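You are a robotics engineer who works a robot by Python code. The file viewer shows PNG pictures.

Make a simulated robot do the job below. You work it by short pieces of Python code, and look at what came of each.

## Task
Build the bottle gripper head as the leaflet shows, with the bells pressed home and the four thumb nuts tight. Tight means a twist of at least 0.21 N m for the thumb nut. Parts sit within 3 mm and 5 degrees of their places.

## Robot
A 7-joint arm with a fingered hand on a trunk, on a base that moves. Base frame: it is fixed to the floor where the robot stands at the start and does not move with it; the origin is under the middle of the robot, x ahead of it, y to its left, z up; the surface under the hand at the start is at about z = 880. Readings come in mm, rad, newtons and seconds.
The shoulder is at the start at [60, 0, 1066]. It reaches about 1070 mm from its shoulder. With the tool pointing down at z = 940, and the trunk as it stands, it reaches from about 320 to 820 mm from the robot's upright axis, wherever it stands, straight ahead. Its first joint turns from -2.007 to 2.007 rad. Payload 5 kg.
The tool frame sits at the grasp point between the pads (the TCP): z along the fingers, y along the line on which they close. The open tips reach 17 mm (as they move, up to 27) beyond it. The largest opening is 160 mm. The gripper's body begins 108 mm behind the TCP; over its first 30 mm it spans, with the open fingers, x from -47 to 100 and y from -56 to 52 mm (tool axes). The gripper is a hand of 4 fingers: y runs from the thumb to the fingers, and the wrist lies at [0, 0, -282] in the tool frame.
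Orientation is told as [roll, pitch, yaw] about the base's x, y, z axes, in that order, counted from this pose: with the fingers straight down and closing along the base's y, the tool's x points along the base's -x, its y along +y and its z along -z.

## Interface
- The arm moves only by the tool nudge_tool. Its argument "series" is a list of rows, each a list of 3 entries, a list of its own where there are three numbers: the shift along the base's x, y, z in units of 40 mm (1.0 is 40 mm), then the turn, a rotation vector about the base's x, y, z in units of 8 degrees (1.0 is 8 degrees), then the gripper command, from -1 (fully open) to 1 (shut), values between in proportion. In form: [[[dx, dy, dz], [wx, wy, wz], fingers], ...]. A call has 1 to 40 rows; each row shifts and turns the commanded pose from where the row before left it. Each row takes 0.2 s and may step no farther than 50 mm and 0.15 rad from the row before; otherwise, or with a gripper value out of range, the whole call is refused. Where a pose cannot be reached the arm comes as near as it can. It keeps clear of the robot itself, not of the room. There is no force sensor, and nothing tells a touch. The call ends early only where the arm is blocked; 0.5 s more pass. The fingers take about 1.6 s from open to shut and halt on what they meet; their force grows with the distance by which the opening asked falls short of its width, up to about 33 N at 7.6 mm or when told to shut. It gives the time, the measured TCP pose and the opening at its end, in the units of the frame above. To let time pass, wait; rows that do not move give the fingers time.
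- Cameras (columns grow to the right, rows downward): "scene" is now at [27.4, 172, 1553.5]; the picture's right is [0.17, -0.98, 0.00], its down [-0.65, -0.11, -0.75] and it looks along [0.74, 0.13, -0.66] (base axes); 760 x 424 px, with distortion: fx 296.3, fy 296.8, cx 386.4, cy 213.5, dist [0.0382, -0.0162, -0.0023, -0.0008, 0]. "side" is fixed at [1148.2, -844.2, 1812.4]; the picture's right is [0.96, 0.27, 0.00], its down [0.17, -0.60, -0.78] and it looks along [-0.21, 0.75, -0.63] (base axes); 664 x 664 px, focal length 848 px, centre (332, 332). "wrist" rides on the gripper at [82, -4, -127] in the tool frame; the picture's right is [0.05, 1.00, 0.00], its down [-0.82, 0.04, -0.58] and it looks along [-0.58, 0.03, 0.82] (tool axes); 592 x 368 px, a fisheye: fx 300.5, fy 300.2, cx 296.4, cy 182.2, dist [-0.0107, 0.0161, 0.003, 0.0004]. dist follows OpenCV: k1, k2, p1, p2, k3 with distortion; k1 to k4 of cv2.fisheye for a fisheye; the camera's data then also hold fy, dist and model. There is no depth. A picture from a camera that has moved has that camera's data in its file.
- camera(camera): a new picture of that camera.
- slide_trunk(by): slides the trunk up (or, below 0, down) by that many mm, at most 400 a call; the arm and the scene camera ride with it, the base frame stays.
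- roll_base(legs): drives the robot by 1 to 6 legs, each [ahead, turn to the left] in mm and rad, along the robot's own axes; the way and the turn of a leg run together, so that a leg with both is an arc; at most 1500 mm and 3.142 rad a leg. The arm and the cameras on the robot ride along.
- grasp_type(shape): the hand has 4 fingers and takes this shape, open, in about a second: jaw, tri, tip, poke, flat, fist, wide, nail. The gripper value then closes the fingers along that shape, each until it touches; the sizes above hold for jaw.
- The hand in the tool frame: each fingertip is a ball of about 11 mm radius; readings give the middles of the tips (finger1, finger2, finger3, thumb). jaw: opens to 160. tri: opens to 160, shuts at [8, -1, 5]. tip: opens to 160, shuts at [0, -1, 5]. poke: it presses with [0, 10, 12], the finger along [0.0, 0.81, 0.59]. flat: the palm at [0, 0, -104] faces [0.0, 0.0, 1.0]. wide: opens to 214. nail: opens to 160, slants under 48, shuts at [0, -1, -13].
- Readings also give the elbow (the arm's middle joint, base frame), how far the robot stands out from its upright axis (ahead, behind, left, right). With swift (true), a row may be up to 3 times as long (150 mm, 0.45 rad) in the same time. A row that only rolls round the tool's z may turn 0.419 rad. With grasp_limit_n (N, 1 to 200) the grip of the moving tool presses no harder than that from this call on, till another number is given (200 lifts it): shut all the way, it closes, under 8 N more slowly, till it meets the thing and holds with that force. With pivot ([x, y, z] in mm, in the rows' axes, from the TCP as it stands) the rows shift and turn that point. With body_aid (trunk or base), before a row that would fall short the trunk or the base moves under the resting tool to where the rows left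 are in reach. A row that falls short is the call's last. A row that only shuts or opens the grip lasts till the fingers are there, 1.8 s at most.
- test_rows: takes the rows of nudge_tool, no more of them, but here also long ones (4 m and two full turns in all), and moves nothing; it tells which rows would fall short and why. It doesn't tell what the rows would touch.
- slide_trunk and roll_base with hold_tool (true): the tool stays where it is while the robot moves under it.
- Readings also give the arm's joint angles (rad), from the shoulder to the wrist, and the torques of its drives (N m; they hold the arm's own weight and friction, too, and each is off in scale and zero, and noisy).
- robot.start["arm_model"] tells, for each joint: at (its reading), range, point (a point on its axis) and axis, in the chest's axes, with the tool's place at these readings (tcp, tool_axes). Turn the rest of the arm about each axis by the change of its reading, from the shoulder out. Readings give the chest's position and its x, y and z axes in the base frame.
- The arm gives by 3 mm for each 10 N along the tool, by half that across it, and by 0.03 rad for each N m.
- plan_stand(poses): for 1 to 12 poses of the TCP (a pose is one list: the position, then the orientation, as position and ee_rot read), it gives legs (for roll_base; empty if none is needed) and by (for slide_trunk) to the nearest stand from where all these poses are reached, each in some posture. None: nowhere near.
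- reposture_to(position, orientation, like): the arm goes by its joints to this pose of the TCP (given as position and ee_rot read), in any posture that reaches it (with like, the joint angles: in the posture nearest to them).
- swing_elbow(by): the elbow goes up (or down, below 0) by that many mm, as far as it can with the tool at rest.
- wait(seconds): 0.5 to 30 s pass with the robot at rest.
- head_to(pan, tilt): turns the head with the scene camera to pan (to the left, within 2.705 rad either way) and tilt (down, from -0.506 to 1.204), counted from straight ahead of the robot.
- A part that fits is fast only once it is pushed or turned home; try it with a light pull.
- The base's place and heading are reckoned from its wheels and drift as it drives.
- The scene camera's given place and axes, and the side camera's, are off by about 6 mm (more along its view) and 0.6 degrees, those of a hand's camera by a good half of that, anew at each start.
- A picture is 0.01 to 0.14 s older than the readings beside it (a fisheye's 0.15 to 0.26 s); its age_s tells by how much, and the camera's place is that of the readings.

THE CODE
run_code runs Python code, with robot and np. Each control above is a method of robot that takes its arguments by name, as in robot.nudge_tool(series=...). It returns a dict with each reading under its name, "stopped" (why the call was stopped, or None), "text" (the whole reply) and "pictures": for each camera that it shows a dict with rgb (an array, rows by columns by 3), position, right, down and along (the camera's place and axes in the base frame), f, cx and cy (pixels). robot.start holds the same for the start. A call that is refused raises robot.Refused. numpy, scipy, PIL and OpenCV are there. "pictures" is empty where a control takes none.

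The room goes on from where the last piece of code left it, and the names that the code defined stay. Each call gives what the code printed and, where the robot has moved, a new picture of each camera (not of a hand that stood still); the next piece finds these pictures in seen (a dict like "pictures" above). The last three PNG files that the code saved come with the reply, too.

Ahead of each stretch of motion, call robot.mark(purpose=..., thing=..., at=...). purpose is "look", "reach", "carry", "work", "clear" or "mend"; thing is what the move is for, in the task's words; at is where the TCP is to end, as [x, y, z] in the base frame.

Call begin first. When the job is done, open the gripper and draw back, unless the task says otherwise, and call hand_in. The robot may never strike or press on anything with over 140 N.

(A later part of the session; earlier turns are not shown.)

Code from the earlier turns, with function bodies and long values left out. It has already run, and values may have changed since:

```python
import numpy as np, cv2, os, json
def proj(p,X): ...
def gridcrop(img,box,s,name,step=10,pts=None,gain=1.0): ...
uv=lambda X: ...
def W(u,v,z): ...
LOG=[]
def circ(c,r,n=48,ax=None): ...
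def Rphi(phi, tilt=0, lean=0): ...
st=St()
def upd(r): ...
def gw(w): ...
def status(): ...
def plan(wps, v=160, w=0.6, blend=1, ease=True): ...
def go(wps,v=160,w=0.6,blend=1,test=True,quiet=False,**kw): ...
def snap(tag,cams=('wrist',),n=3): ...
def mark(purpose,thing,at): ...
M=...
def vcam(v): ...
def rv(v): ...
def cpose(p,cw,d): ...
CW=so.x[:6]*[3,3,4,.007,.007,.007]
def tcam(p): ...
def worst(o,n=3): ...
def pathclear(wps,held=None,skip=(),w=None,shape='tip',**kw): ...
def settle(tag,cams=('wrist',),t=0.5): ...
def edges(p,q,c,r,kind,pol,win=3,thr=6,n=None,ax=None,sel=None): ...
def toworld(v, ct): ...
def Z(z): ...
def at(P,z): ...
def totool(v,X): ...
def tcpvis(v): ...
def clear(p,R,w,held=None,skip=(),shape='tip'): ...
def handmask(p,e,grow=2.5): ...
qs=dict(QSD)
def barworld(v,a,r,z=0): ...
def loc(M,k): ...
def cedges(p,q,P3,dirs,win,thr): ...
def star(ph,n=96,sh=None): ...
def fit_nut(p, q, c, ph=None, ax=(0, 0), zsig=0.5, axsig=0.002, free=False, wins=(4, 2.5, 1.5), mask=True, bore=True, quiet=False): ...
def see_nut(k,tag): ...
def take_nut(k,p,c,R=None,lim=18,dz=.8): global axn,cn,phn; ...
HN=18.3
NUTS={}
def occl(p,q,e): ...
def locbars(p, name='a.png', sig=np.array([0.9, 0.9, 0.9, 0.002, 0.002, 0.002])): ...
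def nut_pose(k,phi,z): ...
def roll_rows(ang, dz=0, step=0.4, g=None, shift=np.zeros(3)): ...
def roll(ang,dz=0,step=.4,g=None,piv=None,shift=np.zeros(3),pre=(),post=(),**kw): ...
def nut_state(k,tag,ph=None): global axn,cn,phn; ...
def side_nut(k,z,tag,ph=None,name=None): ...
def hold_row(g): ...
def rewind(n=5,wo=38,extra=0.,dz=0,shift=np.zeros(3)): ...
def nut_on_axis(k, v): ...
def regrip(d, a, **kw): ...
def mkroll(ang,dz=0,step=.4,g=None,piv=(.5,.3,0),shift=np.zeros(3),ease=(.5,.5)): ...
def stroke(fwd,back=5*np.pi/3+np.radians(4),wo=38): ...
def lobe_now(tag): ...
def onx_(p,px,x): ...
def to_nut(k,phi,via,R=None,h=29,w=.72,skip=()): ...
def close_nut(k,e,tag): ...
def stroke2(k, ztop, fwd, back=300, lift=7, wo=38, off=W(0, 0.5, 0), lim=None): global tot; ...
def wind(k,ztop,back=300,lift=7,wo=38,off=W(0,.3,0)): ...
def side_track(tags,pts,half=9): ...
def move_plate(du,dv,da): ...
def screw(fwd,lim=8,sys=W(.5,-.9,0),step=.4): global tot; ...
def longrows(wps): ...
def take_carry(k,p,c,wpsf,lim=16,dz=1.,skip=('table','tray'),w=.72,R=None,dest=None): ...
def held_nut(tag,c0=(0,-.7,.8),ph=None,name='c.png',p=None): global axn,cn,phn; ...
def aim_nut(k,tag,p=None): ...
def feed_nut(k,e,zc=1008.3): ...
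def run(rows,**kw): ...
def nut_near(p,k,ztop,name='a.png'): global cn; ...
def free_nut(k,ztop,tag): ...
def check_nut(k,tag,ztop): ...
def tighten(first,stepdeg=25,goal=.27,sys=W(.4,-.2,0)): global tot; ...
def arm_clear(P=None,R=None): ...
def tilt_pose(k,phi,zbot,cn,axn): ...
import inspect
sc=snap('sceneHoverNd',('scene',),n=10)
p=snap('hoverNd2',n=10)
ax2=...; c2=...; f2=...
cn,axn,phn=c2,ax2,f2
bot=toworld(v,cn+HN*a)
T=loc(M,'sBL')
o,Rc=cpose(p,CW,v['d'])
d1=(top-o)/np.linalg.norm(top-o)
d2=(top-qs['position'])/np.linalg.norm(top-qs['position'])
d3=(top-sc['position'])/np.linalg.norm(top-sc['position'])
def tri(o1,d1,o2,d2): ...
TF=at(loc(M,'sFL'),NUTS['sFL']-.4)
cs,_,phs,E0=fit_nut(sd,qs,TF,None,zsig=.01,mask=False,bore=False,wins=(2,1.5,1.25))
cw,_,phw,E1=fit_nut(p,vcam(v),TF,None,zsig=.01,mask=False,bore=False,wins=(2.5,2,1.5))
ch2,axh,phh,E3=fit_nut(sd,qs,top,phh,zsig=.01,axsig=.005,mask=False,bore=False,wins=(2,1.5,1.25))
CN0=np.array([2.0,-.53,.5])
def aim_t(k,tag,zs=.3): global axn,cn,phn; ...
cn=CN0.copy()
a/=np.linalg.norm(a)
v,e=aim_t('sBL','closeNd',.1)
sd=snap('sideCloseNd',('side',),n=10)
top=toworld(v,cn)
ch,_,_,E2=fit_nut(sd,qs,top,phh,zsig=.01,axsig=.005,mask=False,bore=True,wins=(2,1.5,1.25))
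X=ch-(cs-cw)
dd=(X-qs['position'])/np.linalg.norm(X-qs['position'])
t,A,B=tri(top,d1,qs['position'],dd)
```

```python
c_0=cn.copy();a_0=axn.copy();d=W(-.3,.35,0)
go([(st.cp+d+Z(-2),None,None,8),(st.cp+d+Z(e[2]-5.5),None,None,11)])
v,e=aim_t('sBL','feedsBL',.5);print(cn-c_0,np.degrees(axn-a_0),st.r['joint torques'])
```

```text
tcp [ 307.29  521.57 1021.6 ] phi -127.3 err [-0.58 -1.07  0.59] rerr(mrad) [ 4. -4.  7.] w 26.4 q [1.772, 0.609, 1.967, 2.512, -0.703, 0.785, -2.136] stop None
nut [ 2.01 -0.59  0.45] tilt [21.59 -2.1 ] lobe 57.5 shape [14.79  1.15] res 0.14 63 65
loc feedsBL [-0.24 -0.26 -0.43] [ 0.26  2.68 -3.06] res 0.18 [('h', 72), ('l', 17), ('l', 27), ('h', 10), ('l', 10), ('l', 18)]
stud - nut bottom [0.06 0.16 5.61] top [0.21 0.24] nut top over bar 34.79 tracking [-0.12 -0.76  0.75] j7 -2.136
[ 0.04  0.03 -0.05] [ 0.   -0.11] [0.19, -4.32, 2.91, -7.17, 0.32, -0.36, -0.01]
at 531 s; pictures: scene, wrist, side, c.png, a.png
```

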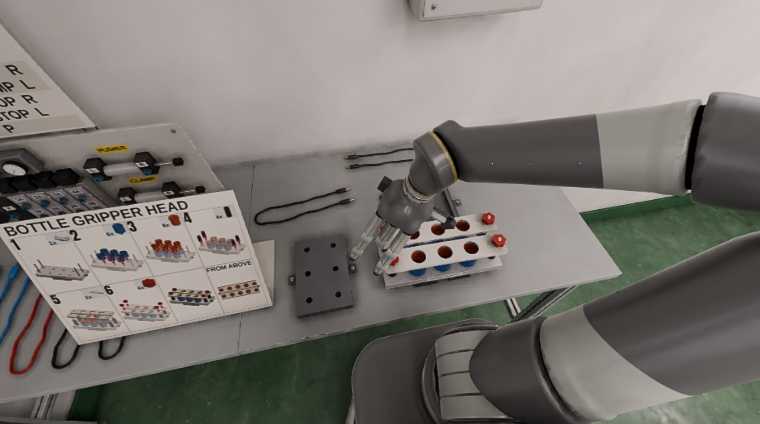

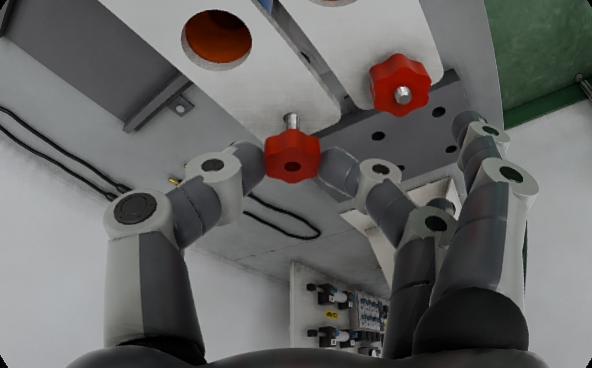

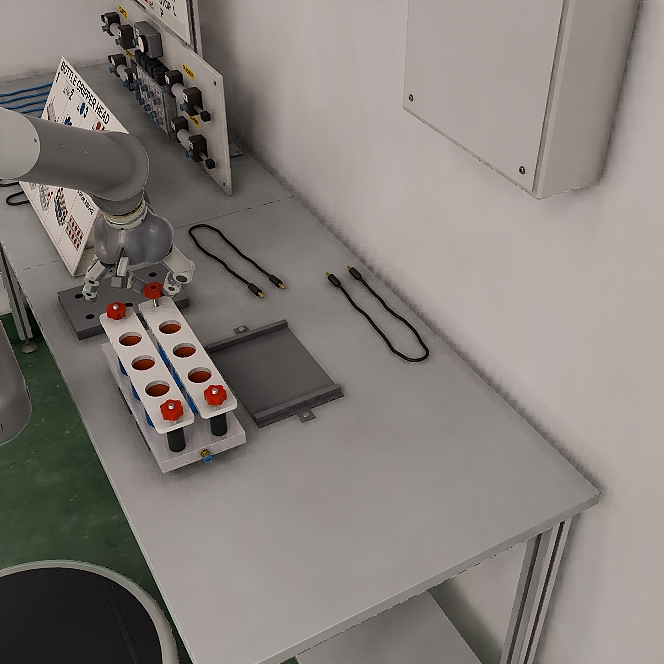

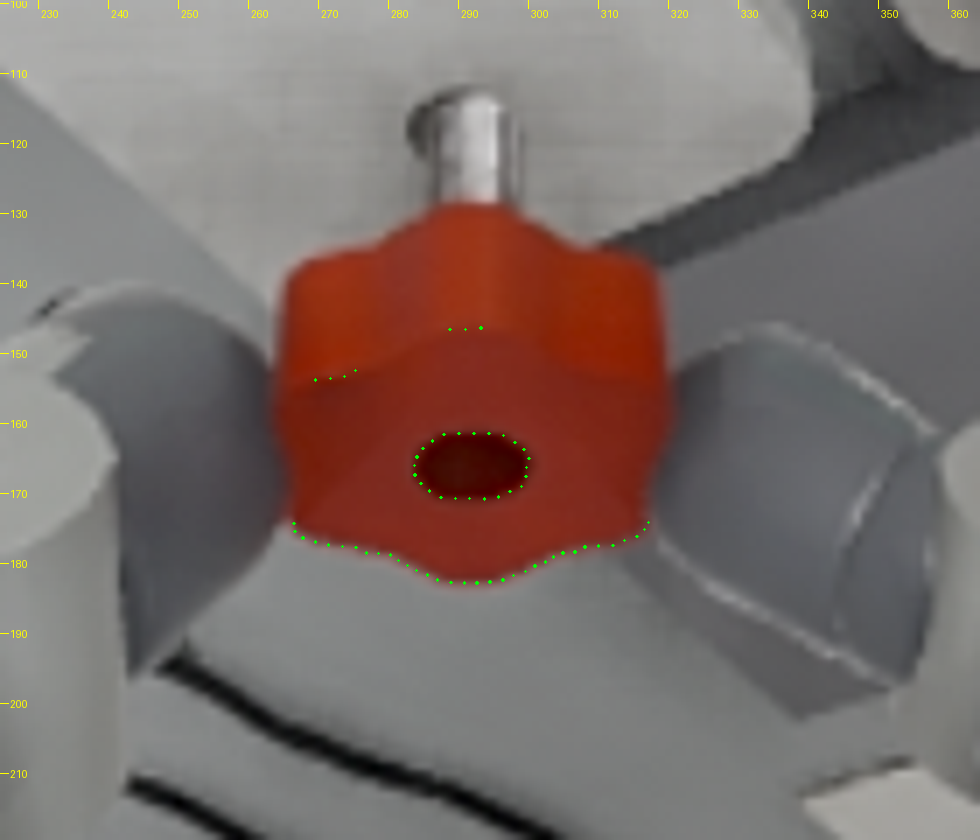

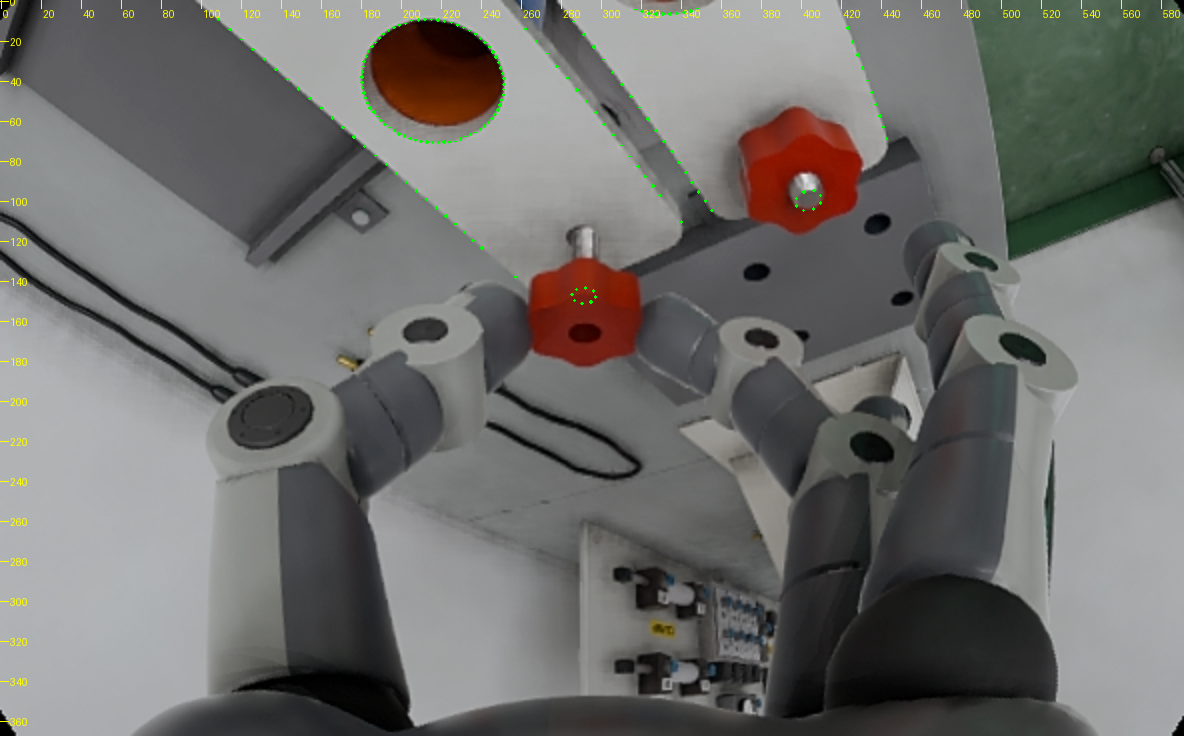

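```python
k='sBL';T=loc(M,k)
Ru=Rphi(234.5);Pu=at(T-Ru@np.array([.3,.2,0])+W(0,.5,0),1008.9)
keep=(st.cp.copy(),st.cR.copy(),st.g)
r1,P1,R1,g1=plan([(st.cp+W(.1,.15,-11.6),None,None,14)])
st.cp,st.cR,st.g=P1,R1,gw(38)
print(worst(pathclear([(Pu,Ru,None)],skip=('sBL',),w=38),5))
r2,P2,R2,g2=plan([(Pu,Ru,None)],w=.4)
st.cp,st.cR,st.g=keep
print(robot.test_rows(series=r1+[hold_row(gw(38))]+r2)['text'])
print(worst(clear(P1,R1,27,None,('sBL',)),5))
```

```text
[('barB', 6.2), ('barF', 10.2), ('nutFL', 13.6), ('spsBL', 18.7), ('sFL', 22.3)]
every row is in reach
fingertips at the last pose, as now bent (base frame): [[503.0, 91.0, 1004.0], [570.0, 131.0, 1003.0], [493.0, 150.0, 1004.0], [618.0, 138.0, 1005.0]]
[('barB', 7.7), ('barF', 11.6), ('nutFL', 13.4), ('spsBL', 18.1), ('sFL', 22.2)]
at 531 s; pictures: scene, wrist, side
```

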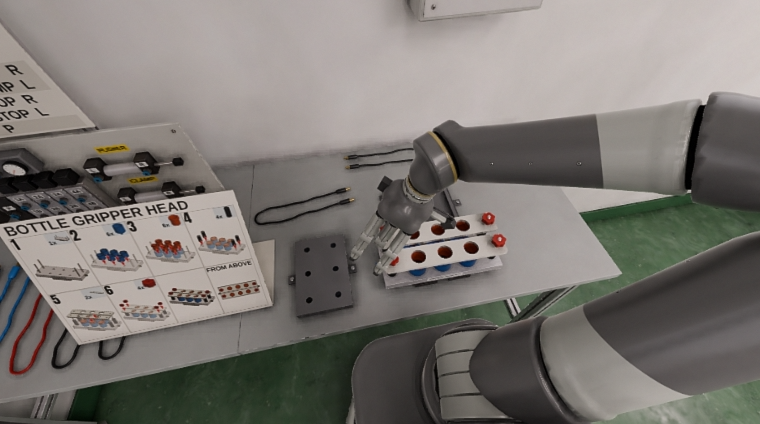

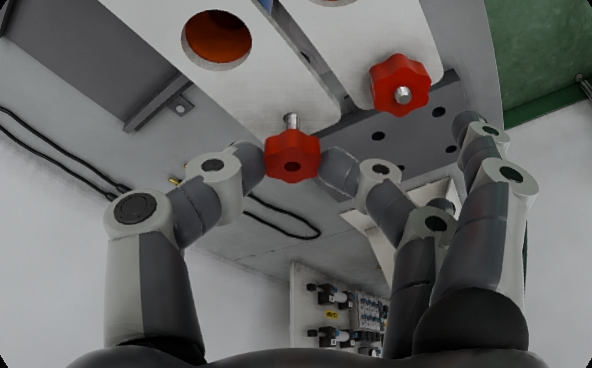

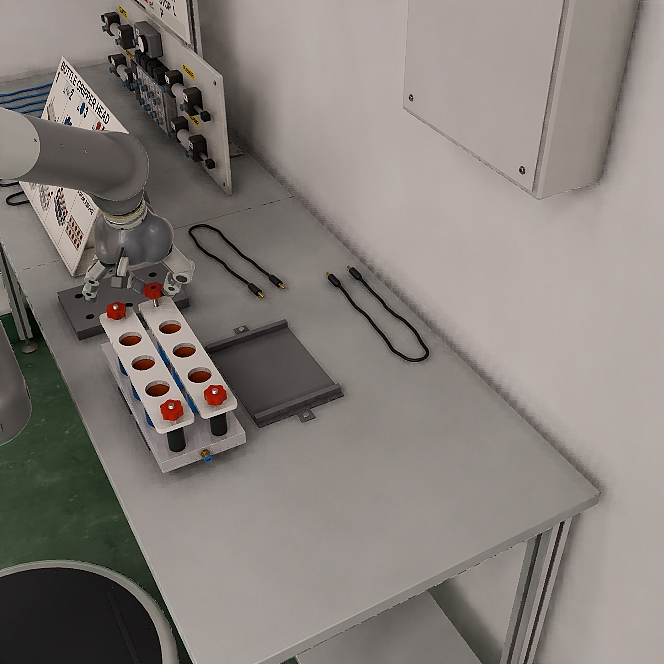

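```python
r=run(r1+[hold_row(gw(38))]+r2);st.cp,st.cR,st.g=P2,R2,gw(38);status()
tot=0
z,_=side_nut(k,1008.5,'sideBL0',name='b.png')
a=free_nut(k,z,'BL0')
```

```text
tcp [ 308.77  521.68 1009.2 ] phi -125.1 err [  0.91  -0.96 -11.81] rerr(mrad) [-189. -307.   51.] w 36.9 q [1.4, 0.304, 1.724, 2.349, -0.67, 1.028, -2.215] stop None
t7 -0.11
tcp [ 308.77  521.68 1009.2 ] phi -125.1 err [-0.78 -0.68  0.3 ] rerr(mrad) [ 0. -1.  8.] w 36.9 q [1.4, 0.304, 1.724, 2.349, -0.67, 1.028, -2.215] stop None
side: nut top over bar 21.20 off [0.1  0.41] lobe 25.9 68
loc BL0 [1.54 0.32 1.03] [0.3  2.15 1.16] res 0.32 [('h', 71), ('l', 20), ('l', 24), ('h', 28), ('l', 13), ('l', 20)]
turns 0.00 nut in tool [0.08 0.69 2.27] stud in tool [0.18 0.46 2.26] lobe 0.6 96 tracking [ 0.25 -0.35  0.4 ] t7 0.0
at 535 s; pictures: scene, wrist, side, b.png, a.png, c.png
```

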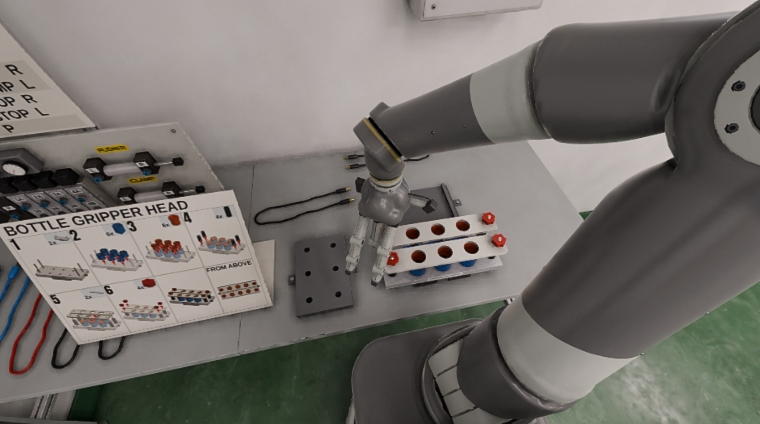

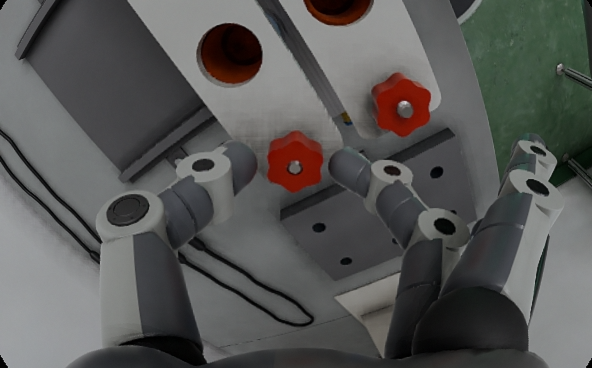

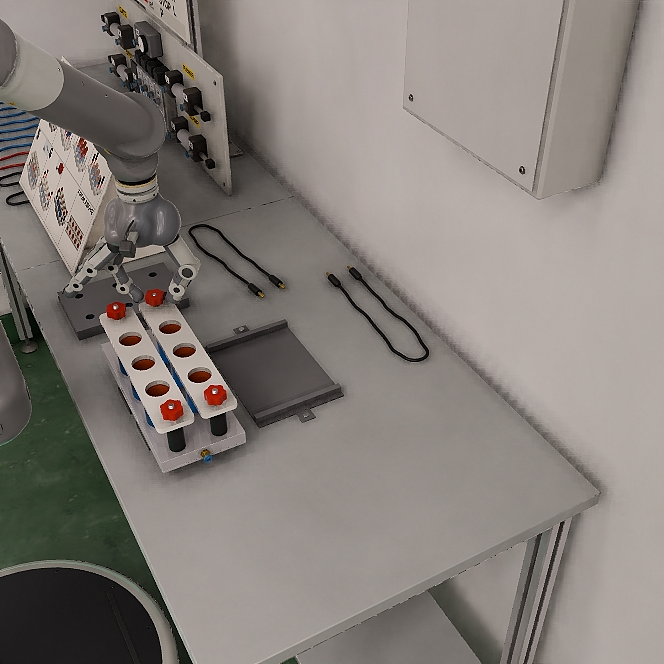

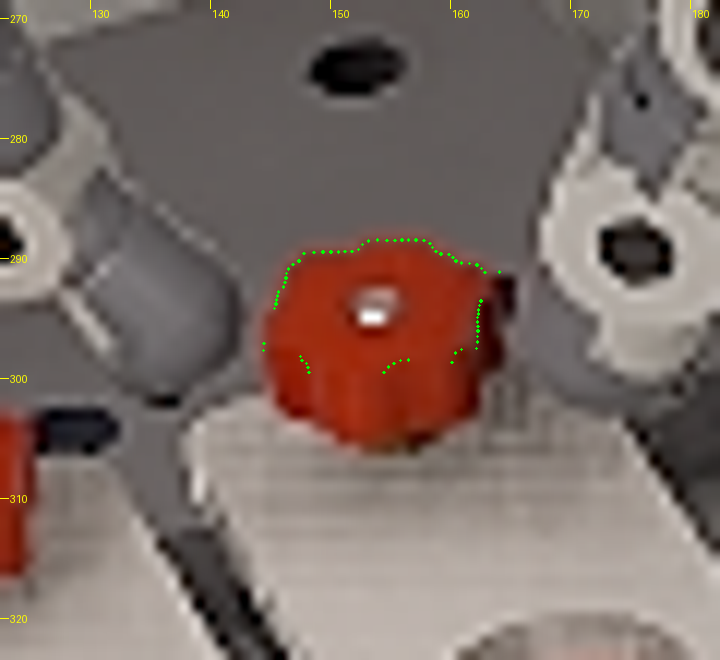

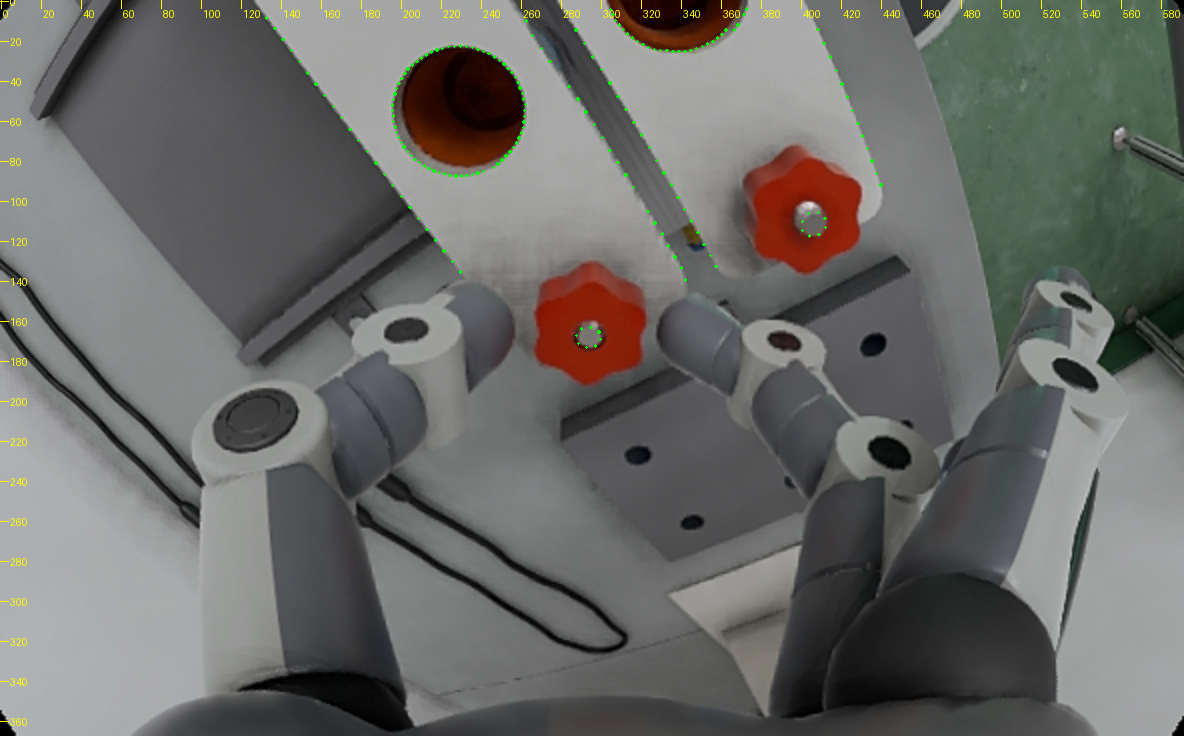

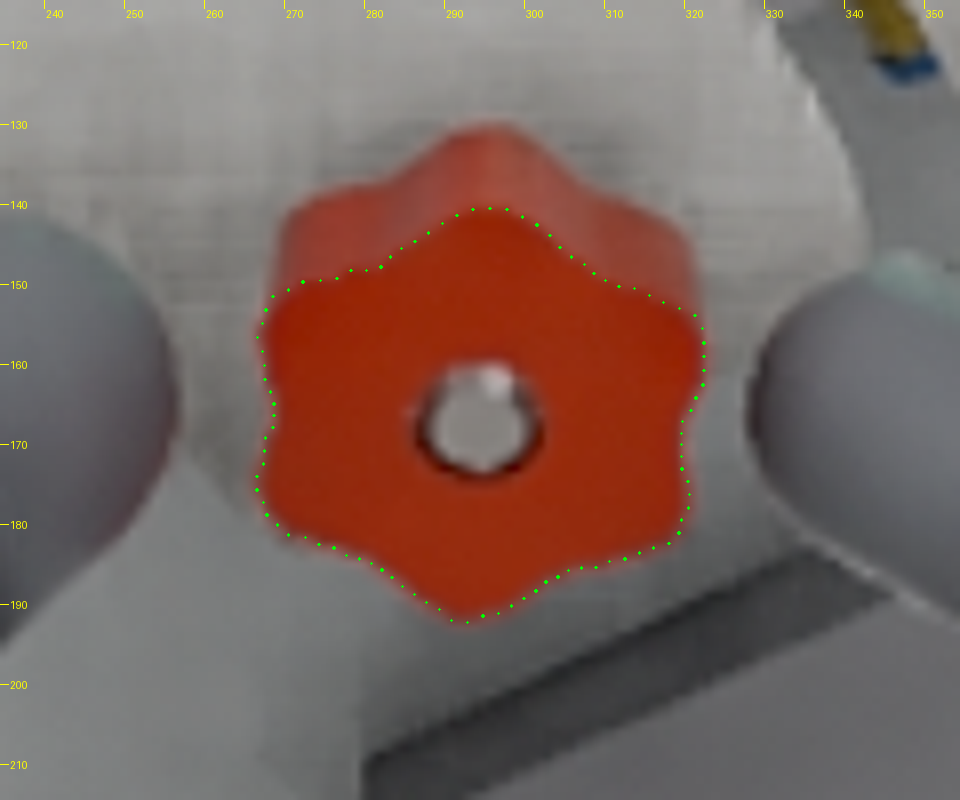

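```python
mark('work','thumb nut',at(T,1004.5))
rows=[[(Z(-1.5)/40).tolist(),[0,0,0],st.g]];st.cp=st.cp+Z(-1.5)
rows+=[hold_row(1)]+mkroll(np.radians(270),-1.2,g=1,piv=(cn[0],.5*cn[1]+.25,0),step=.36)
r=run(rows,grasp_limit_n=10);tot=270
a,h=check_nut(k,'BL1',1006.6)
```

```text
tcp [ 308.16  520.88 1006.5 ] phi -35.2 err [-0.58 -1.22  0.3 ] rerr(mrad) [ 0. -3.  5.] w 27.0 q [1.644, 0.082, 1.874, 2.354, -0.363, 0.951, 2.239] stop None
t7 -0.11
loc BL1 [0.04 0.49 0.49] [-0.19  6.03 -1.45] res 0.22 [('h', 72), ('h', 72), ('h', 47), ('l', 33), ('l', 19), ('h', 38), ('h', 28), ('h', 57), ('l', 16), ('l', 33)]
turns 0.75 nut in tool [ 0.77  0.04 -0.21] stud in tool [ 1.02 -0.06 -0.22] lobe -5.0 47 tracking [ 0.41 -1.46  0.18] t7 -0.1
side: nut top over bar 22.28 off [0.23 0.88] lobe 52.1 58
at 540 s; pictures: scene, wrist, side, c.png, b.png
```

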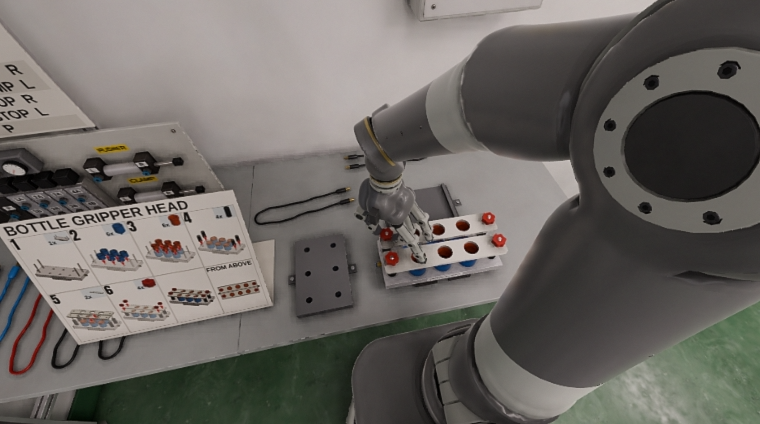

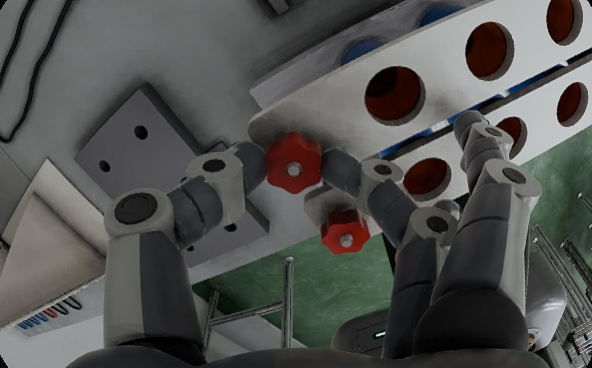

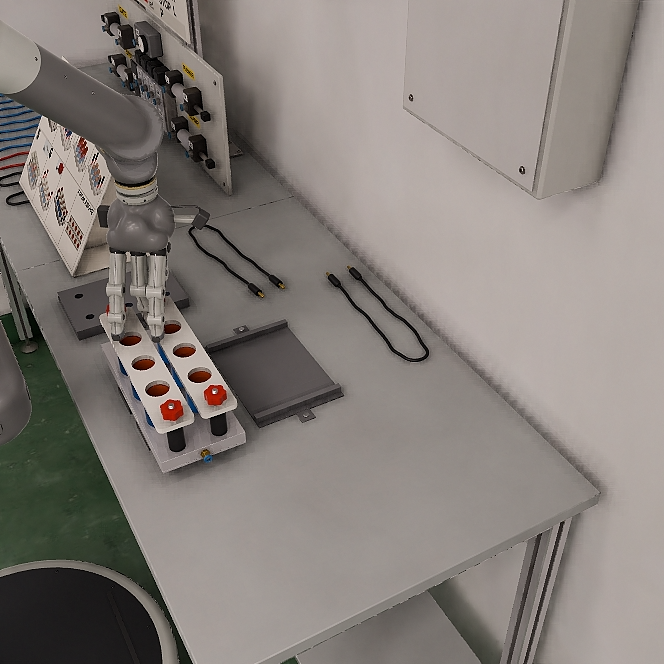

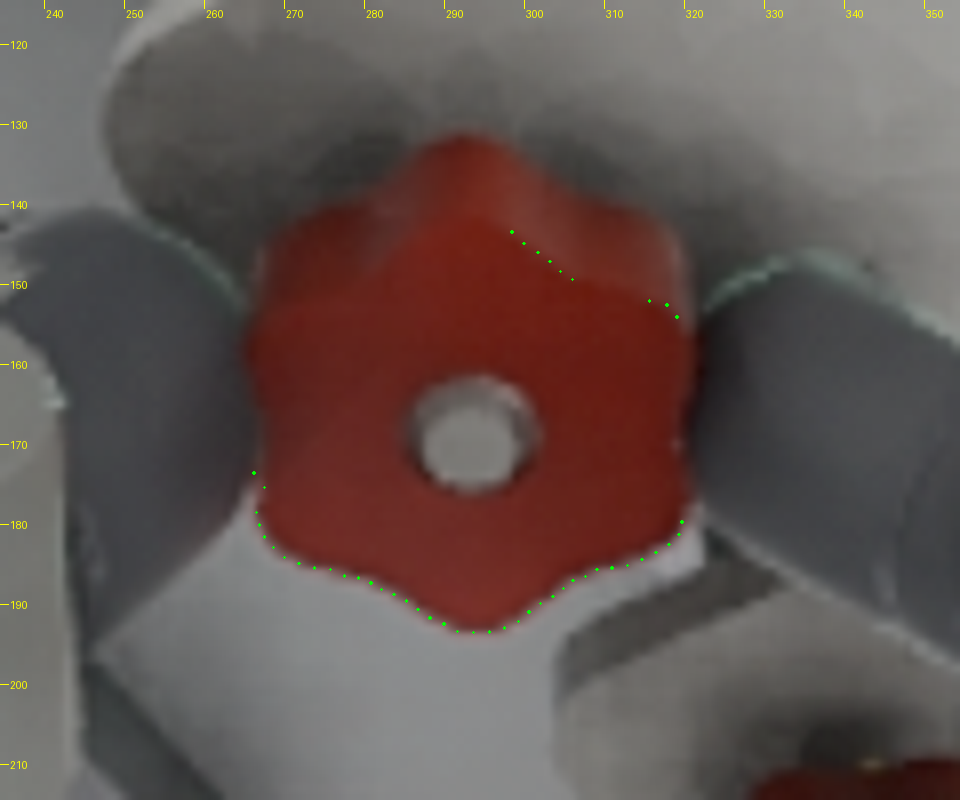

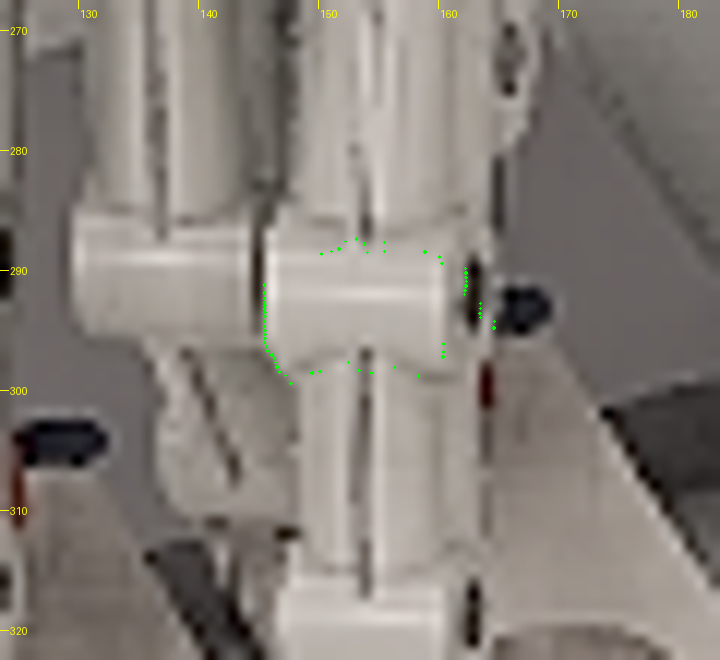

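```python
wind(k,1006.7,back=240-a,lift=7,off=W(0,.6,0))
z,_=side_nut(k,1006.5,'sideBL1b',name='b.png')
a=free_nut(k,1006.7,'BL1b')
if abs(a)<10 and np.hypot(cn[0],cn[1]-.3)<2.2:
    screw(270,lim=10,sys=W(.3,-.6,0));a,v=nut_near(settle('BL2'),k,1005.8,None)
```

```text
tcp [ 308.82  522.46 1008.4 ] phi -149.9 err [-0.93 -0.02  1.1 ] rerr(mrad) [ 2. -3. 10.] w 37.6 q [1.208, 0.852, 1.785, 2.349, -1.319, 1.442, -1.414] stop None
t7 -0.03
side: nut top over bar 20.15 off [-0.28 -1.1 ] lobe 49.6 75
loc BL1b [ 0.12  1.36 -0.7 ] [ 3.01 -0.11 -4.37] res 0.23 [('h', 71), ('h', 71), ('h', 36), ('l', 29), ('l', 42), ('h', 22), ('l', 5), ('l', 27)]
turns 0.75 nut in tool [1.34 0.61 0.75] stud in tool [0.7  0.35 0.74] lobe 0.0 93 tracking [-0.12 -0.17  0.14] t7 -0.02
tcp [ 306.45  521.12 1005.4 ] phi -60.4 err [-1.47 -0.16 -0.96] rerr(mrad) [5. 4. 1.] w 26.6 q [1.649, 0.089, 1.883, 2.36, -0.365, 0.942, 2.69] stop None
t7 -0.08
loc BL2 [-0.66  1.2  -0.16] [ 2.95  5.76 -3.77] res 0.25 [('h', 71), ('l', 26), ('l', 18), ('h', 52), ('h', 72), ('h', 8), ('l', 32), ('l', 28)]
turns 1.50 nut in tool [1.96 0.12 0.34] stud in tool [ 2.04 -0.32  0.33] lobe -4.8 38 tracking [ 0.15 -1.06 -0.24] t7 -0.12
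at 549 s; pictures: scene, wrist, side, b.png, a.png, c.png
```

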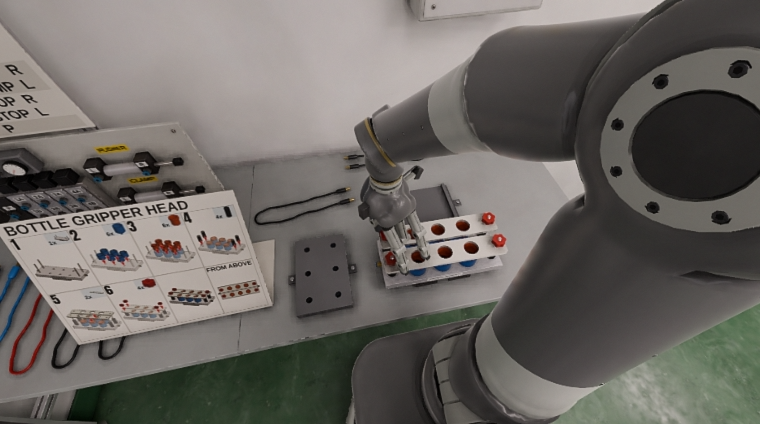

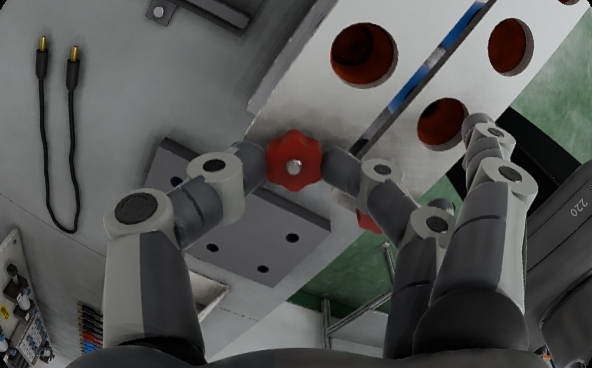

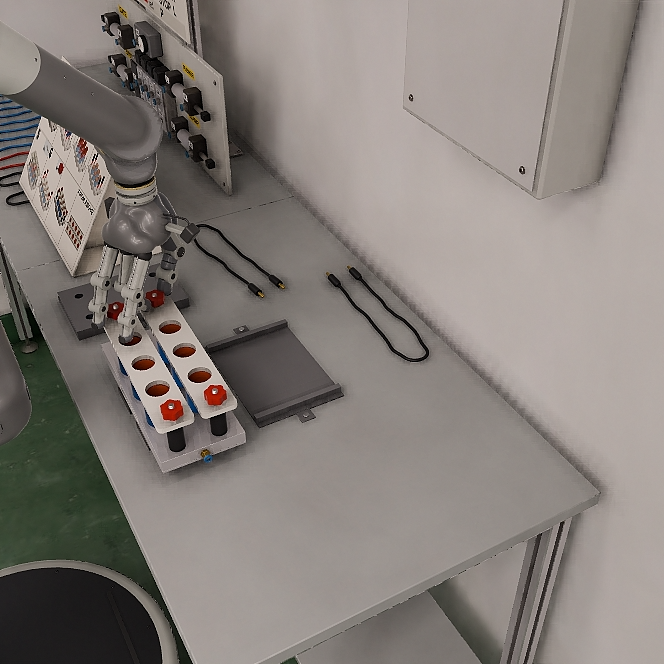

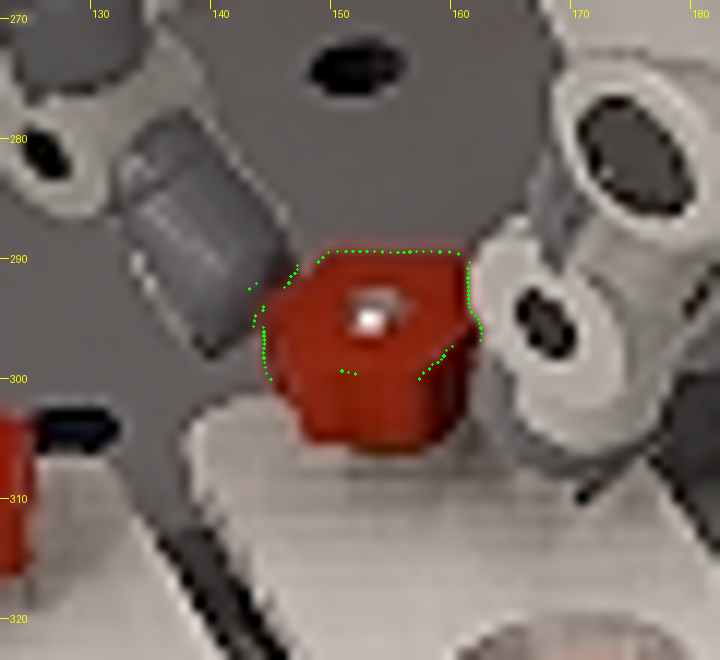

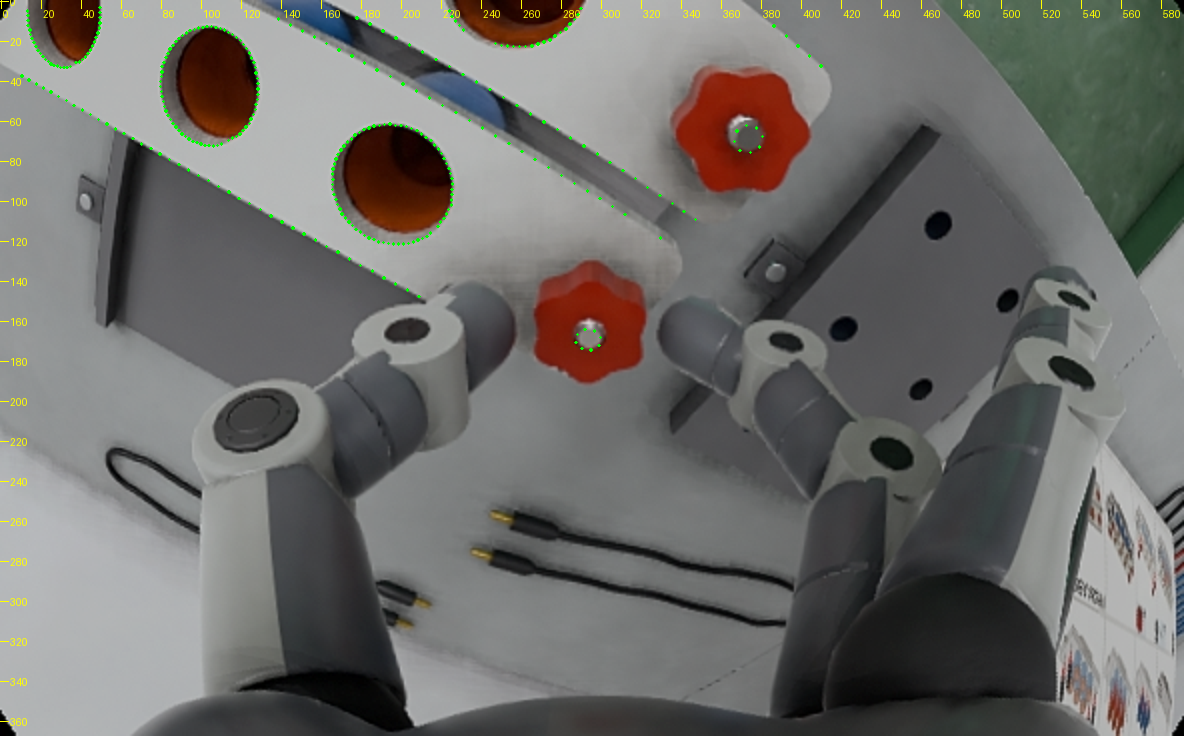

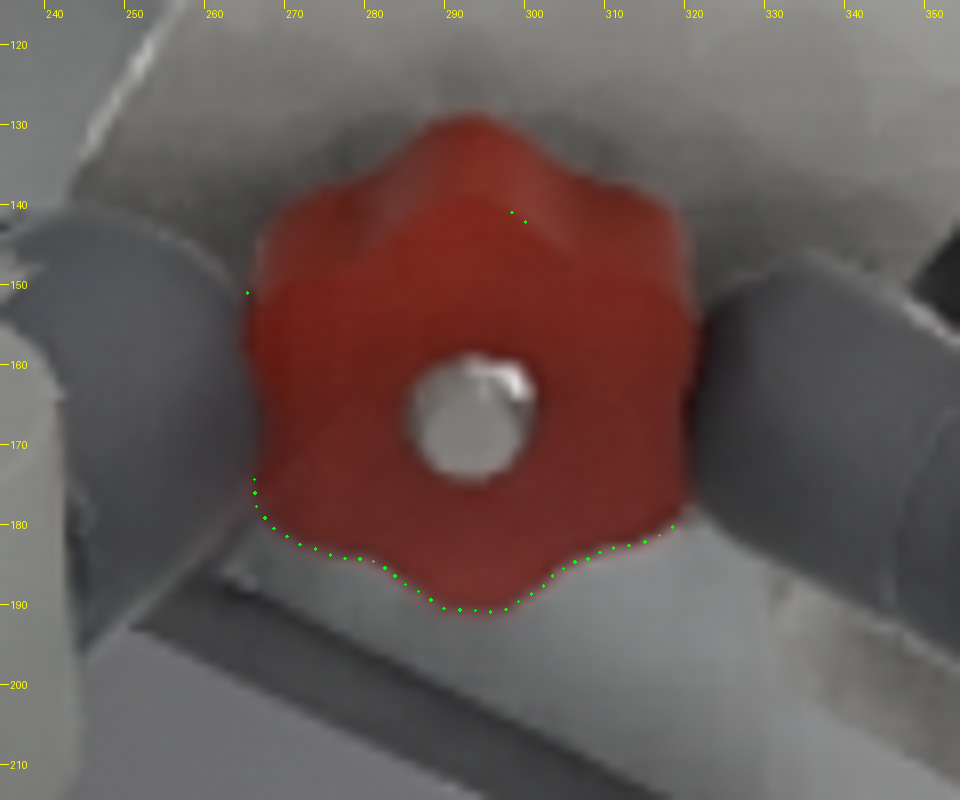

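```python
z,_=side_nut(k,1005.5,'sideBL2')
wind(k,1005.6,back=300-a,lift=7,off=W(0,.5,0))
z,_=side_nut(k,1005.5,'sideBL2b',name='b.png')
a=free_nut(k,1005.6,'BL2b')
if abs(a)<10 and np.hypot(cn[0],cn[1]-.3)<2.2:
    screw(300,lim=10,sys=W(.2,-.6,0));a,v=nut_near(settle('BL3'),k,1004.6,None);z,_=side_nut(k,1004.5,'sideBL3',name='b.png')
```

```text
side: nut top over bar 19.75 off [0.13 0.52] lobe 34.7 72
tcp [ 308.99  521.61 1006.3 ] phi -115.4 err [-0.55 -0.75  0.1 ] rerr(mrad) [ 7. -7.  6.] w 37.8 q [1.187, 0.915, 1.794, 2.354, -1.388, 1.499, -1.993] stop None
t7 -0.06
side: nut top over bar 19.30 off [0.09 0.35] lobe 34.0 80
loc BL2b [-0.23 -0.78 -0.57] [ 0.13  2.02 -3.78] res 0.32 [('h', 72), ('l', 19), ('l', 19), ('h', 33), ('l', 17), ('l', 18)]
turns 1.50 nut in tool [ 0.49  0.44 -0.08] stud in tool [ 0.09  0.01 -0.09] lobe 0.4 87 tracking [ 0.06 -0.79 -0.69] t7 -0.06
tcp [ 309.63  521.42 1004.7 ] phi -55.3 err [ 0.72 -0.21 -0.46] rerr(mrad) [ 8. -1.  7.] w 27.9 q [1.566, 0.11, 1.808, 2.361, -0.4, 0.941, 2.635] stop None
t7 -0.16
loc BL3 [-1.42  0.54  0.3 ] [ 3.45  5.78 -4.77] res 0.23 [('h', 68), ('h', 20), ('l', 26), ('l', 5), ('h', 59), ('h', 72), ('h', 27), ('l', 26), ('l', 33)]
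turns 2.33 nut in tool [ 0.84 -0.1   0.43] stud in tool [ 1.18 -0.58  0.43] lobe -5.9 42 tracking [ 0.15 -1.26 -0.14] t7 -0.08
side: nut top over bar 18.18 off [0.3  1.18] lobe 32.6 60
at 559 s; pictures: scene, wrist, side, a.png, c.png, b.png
```

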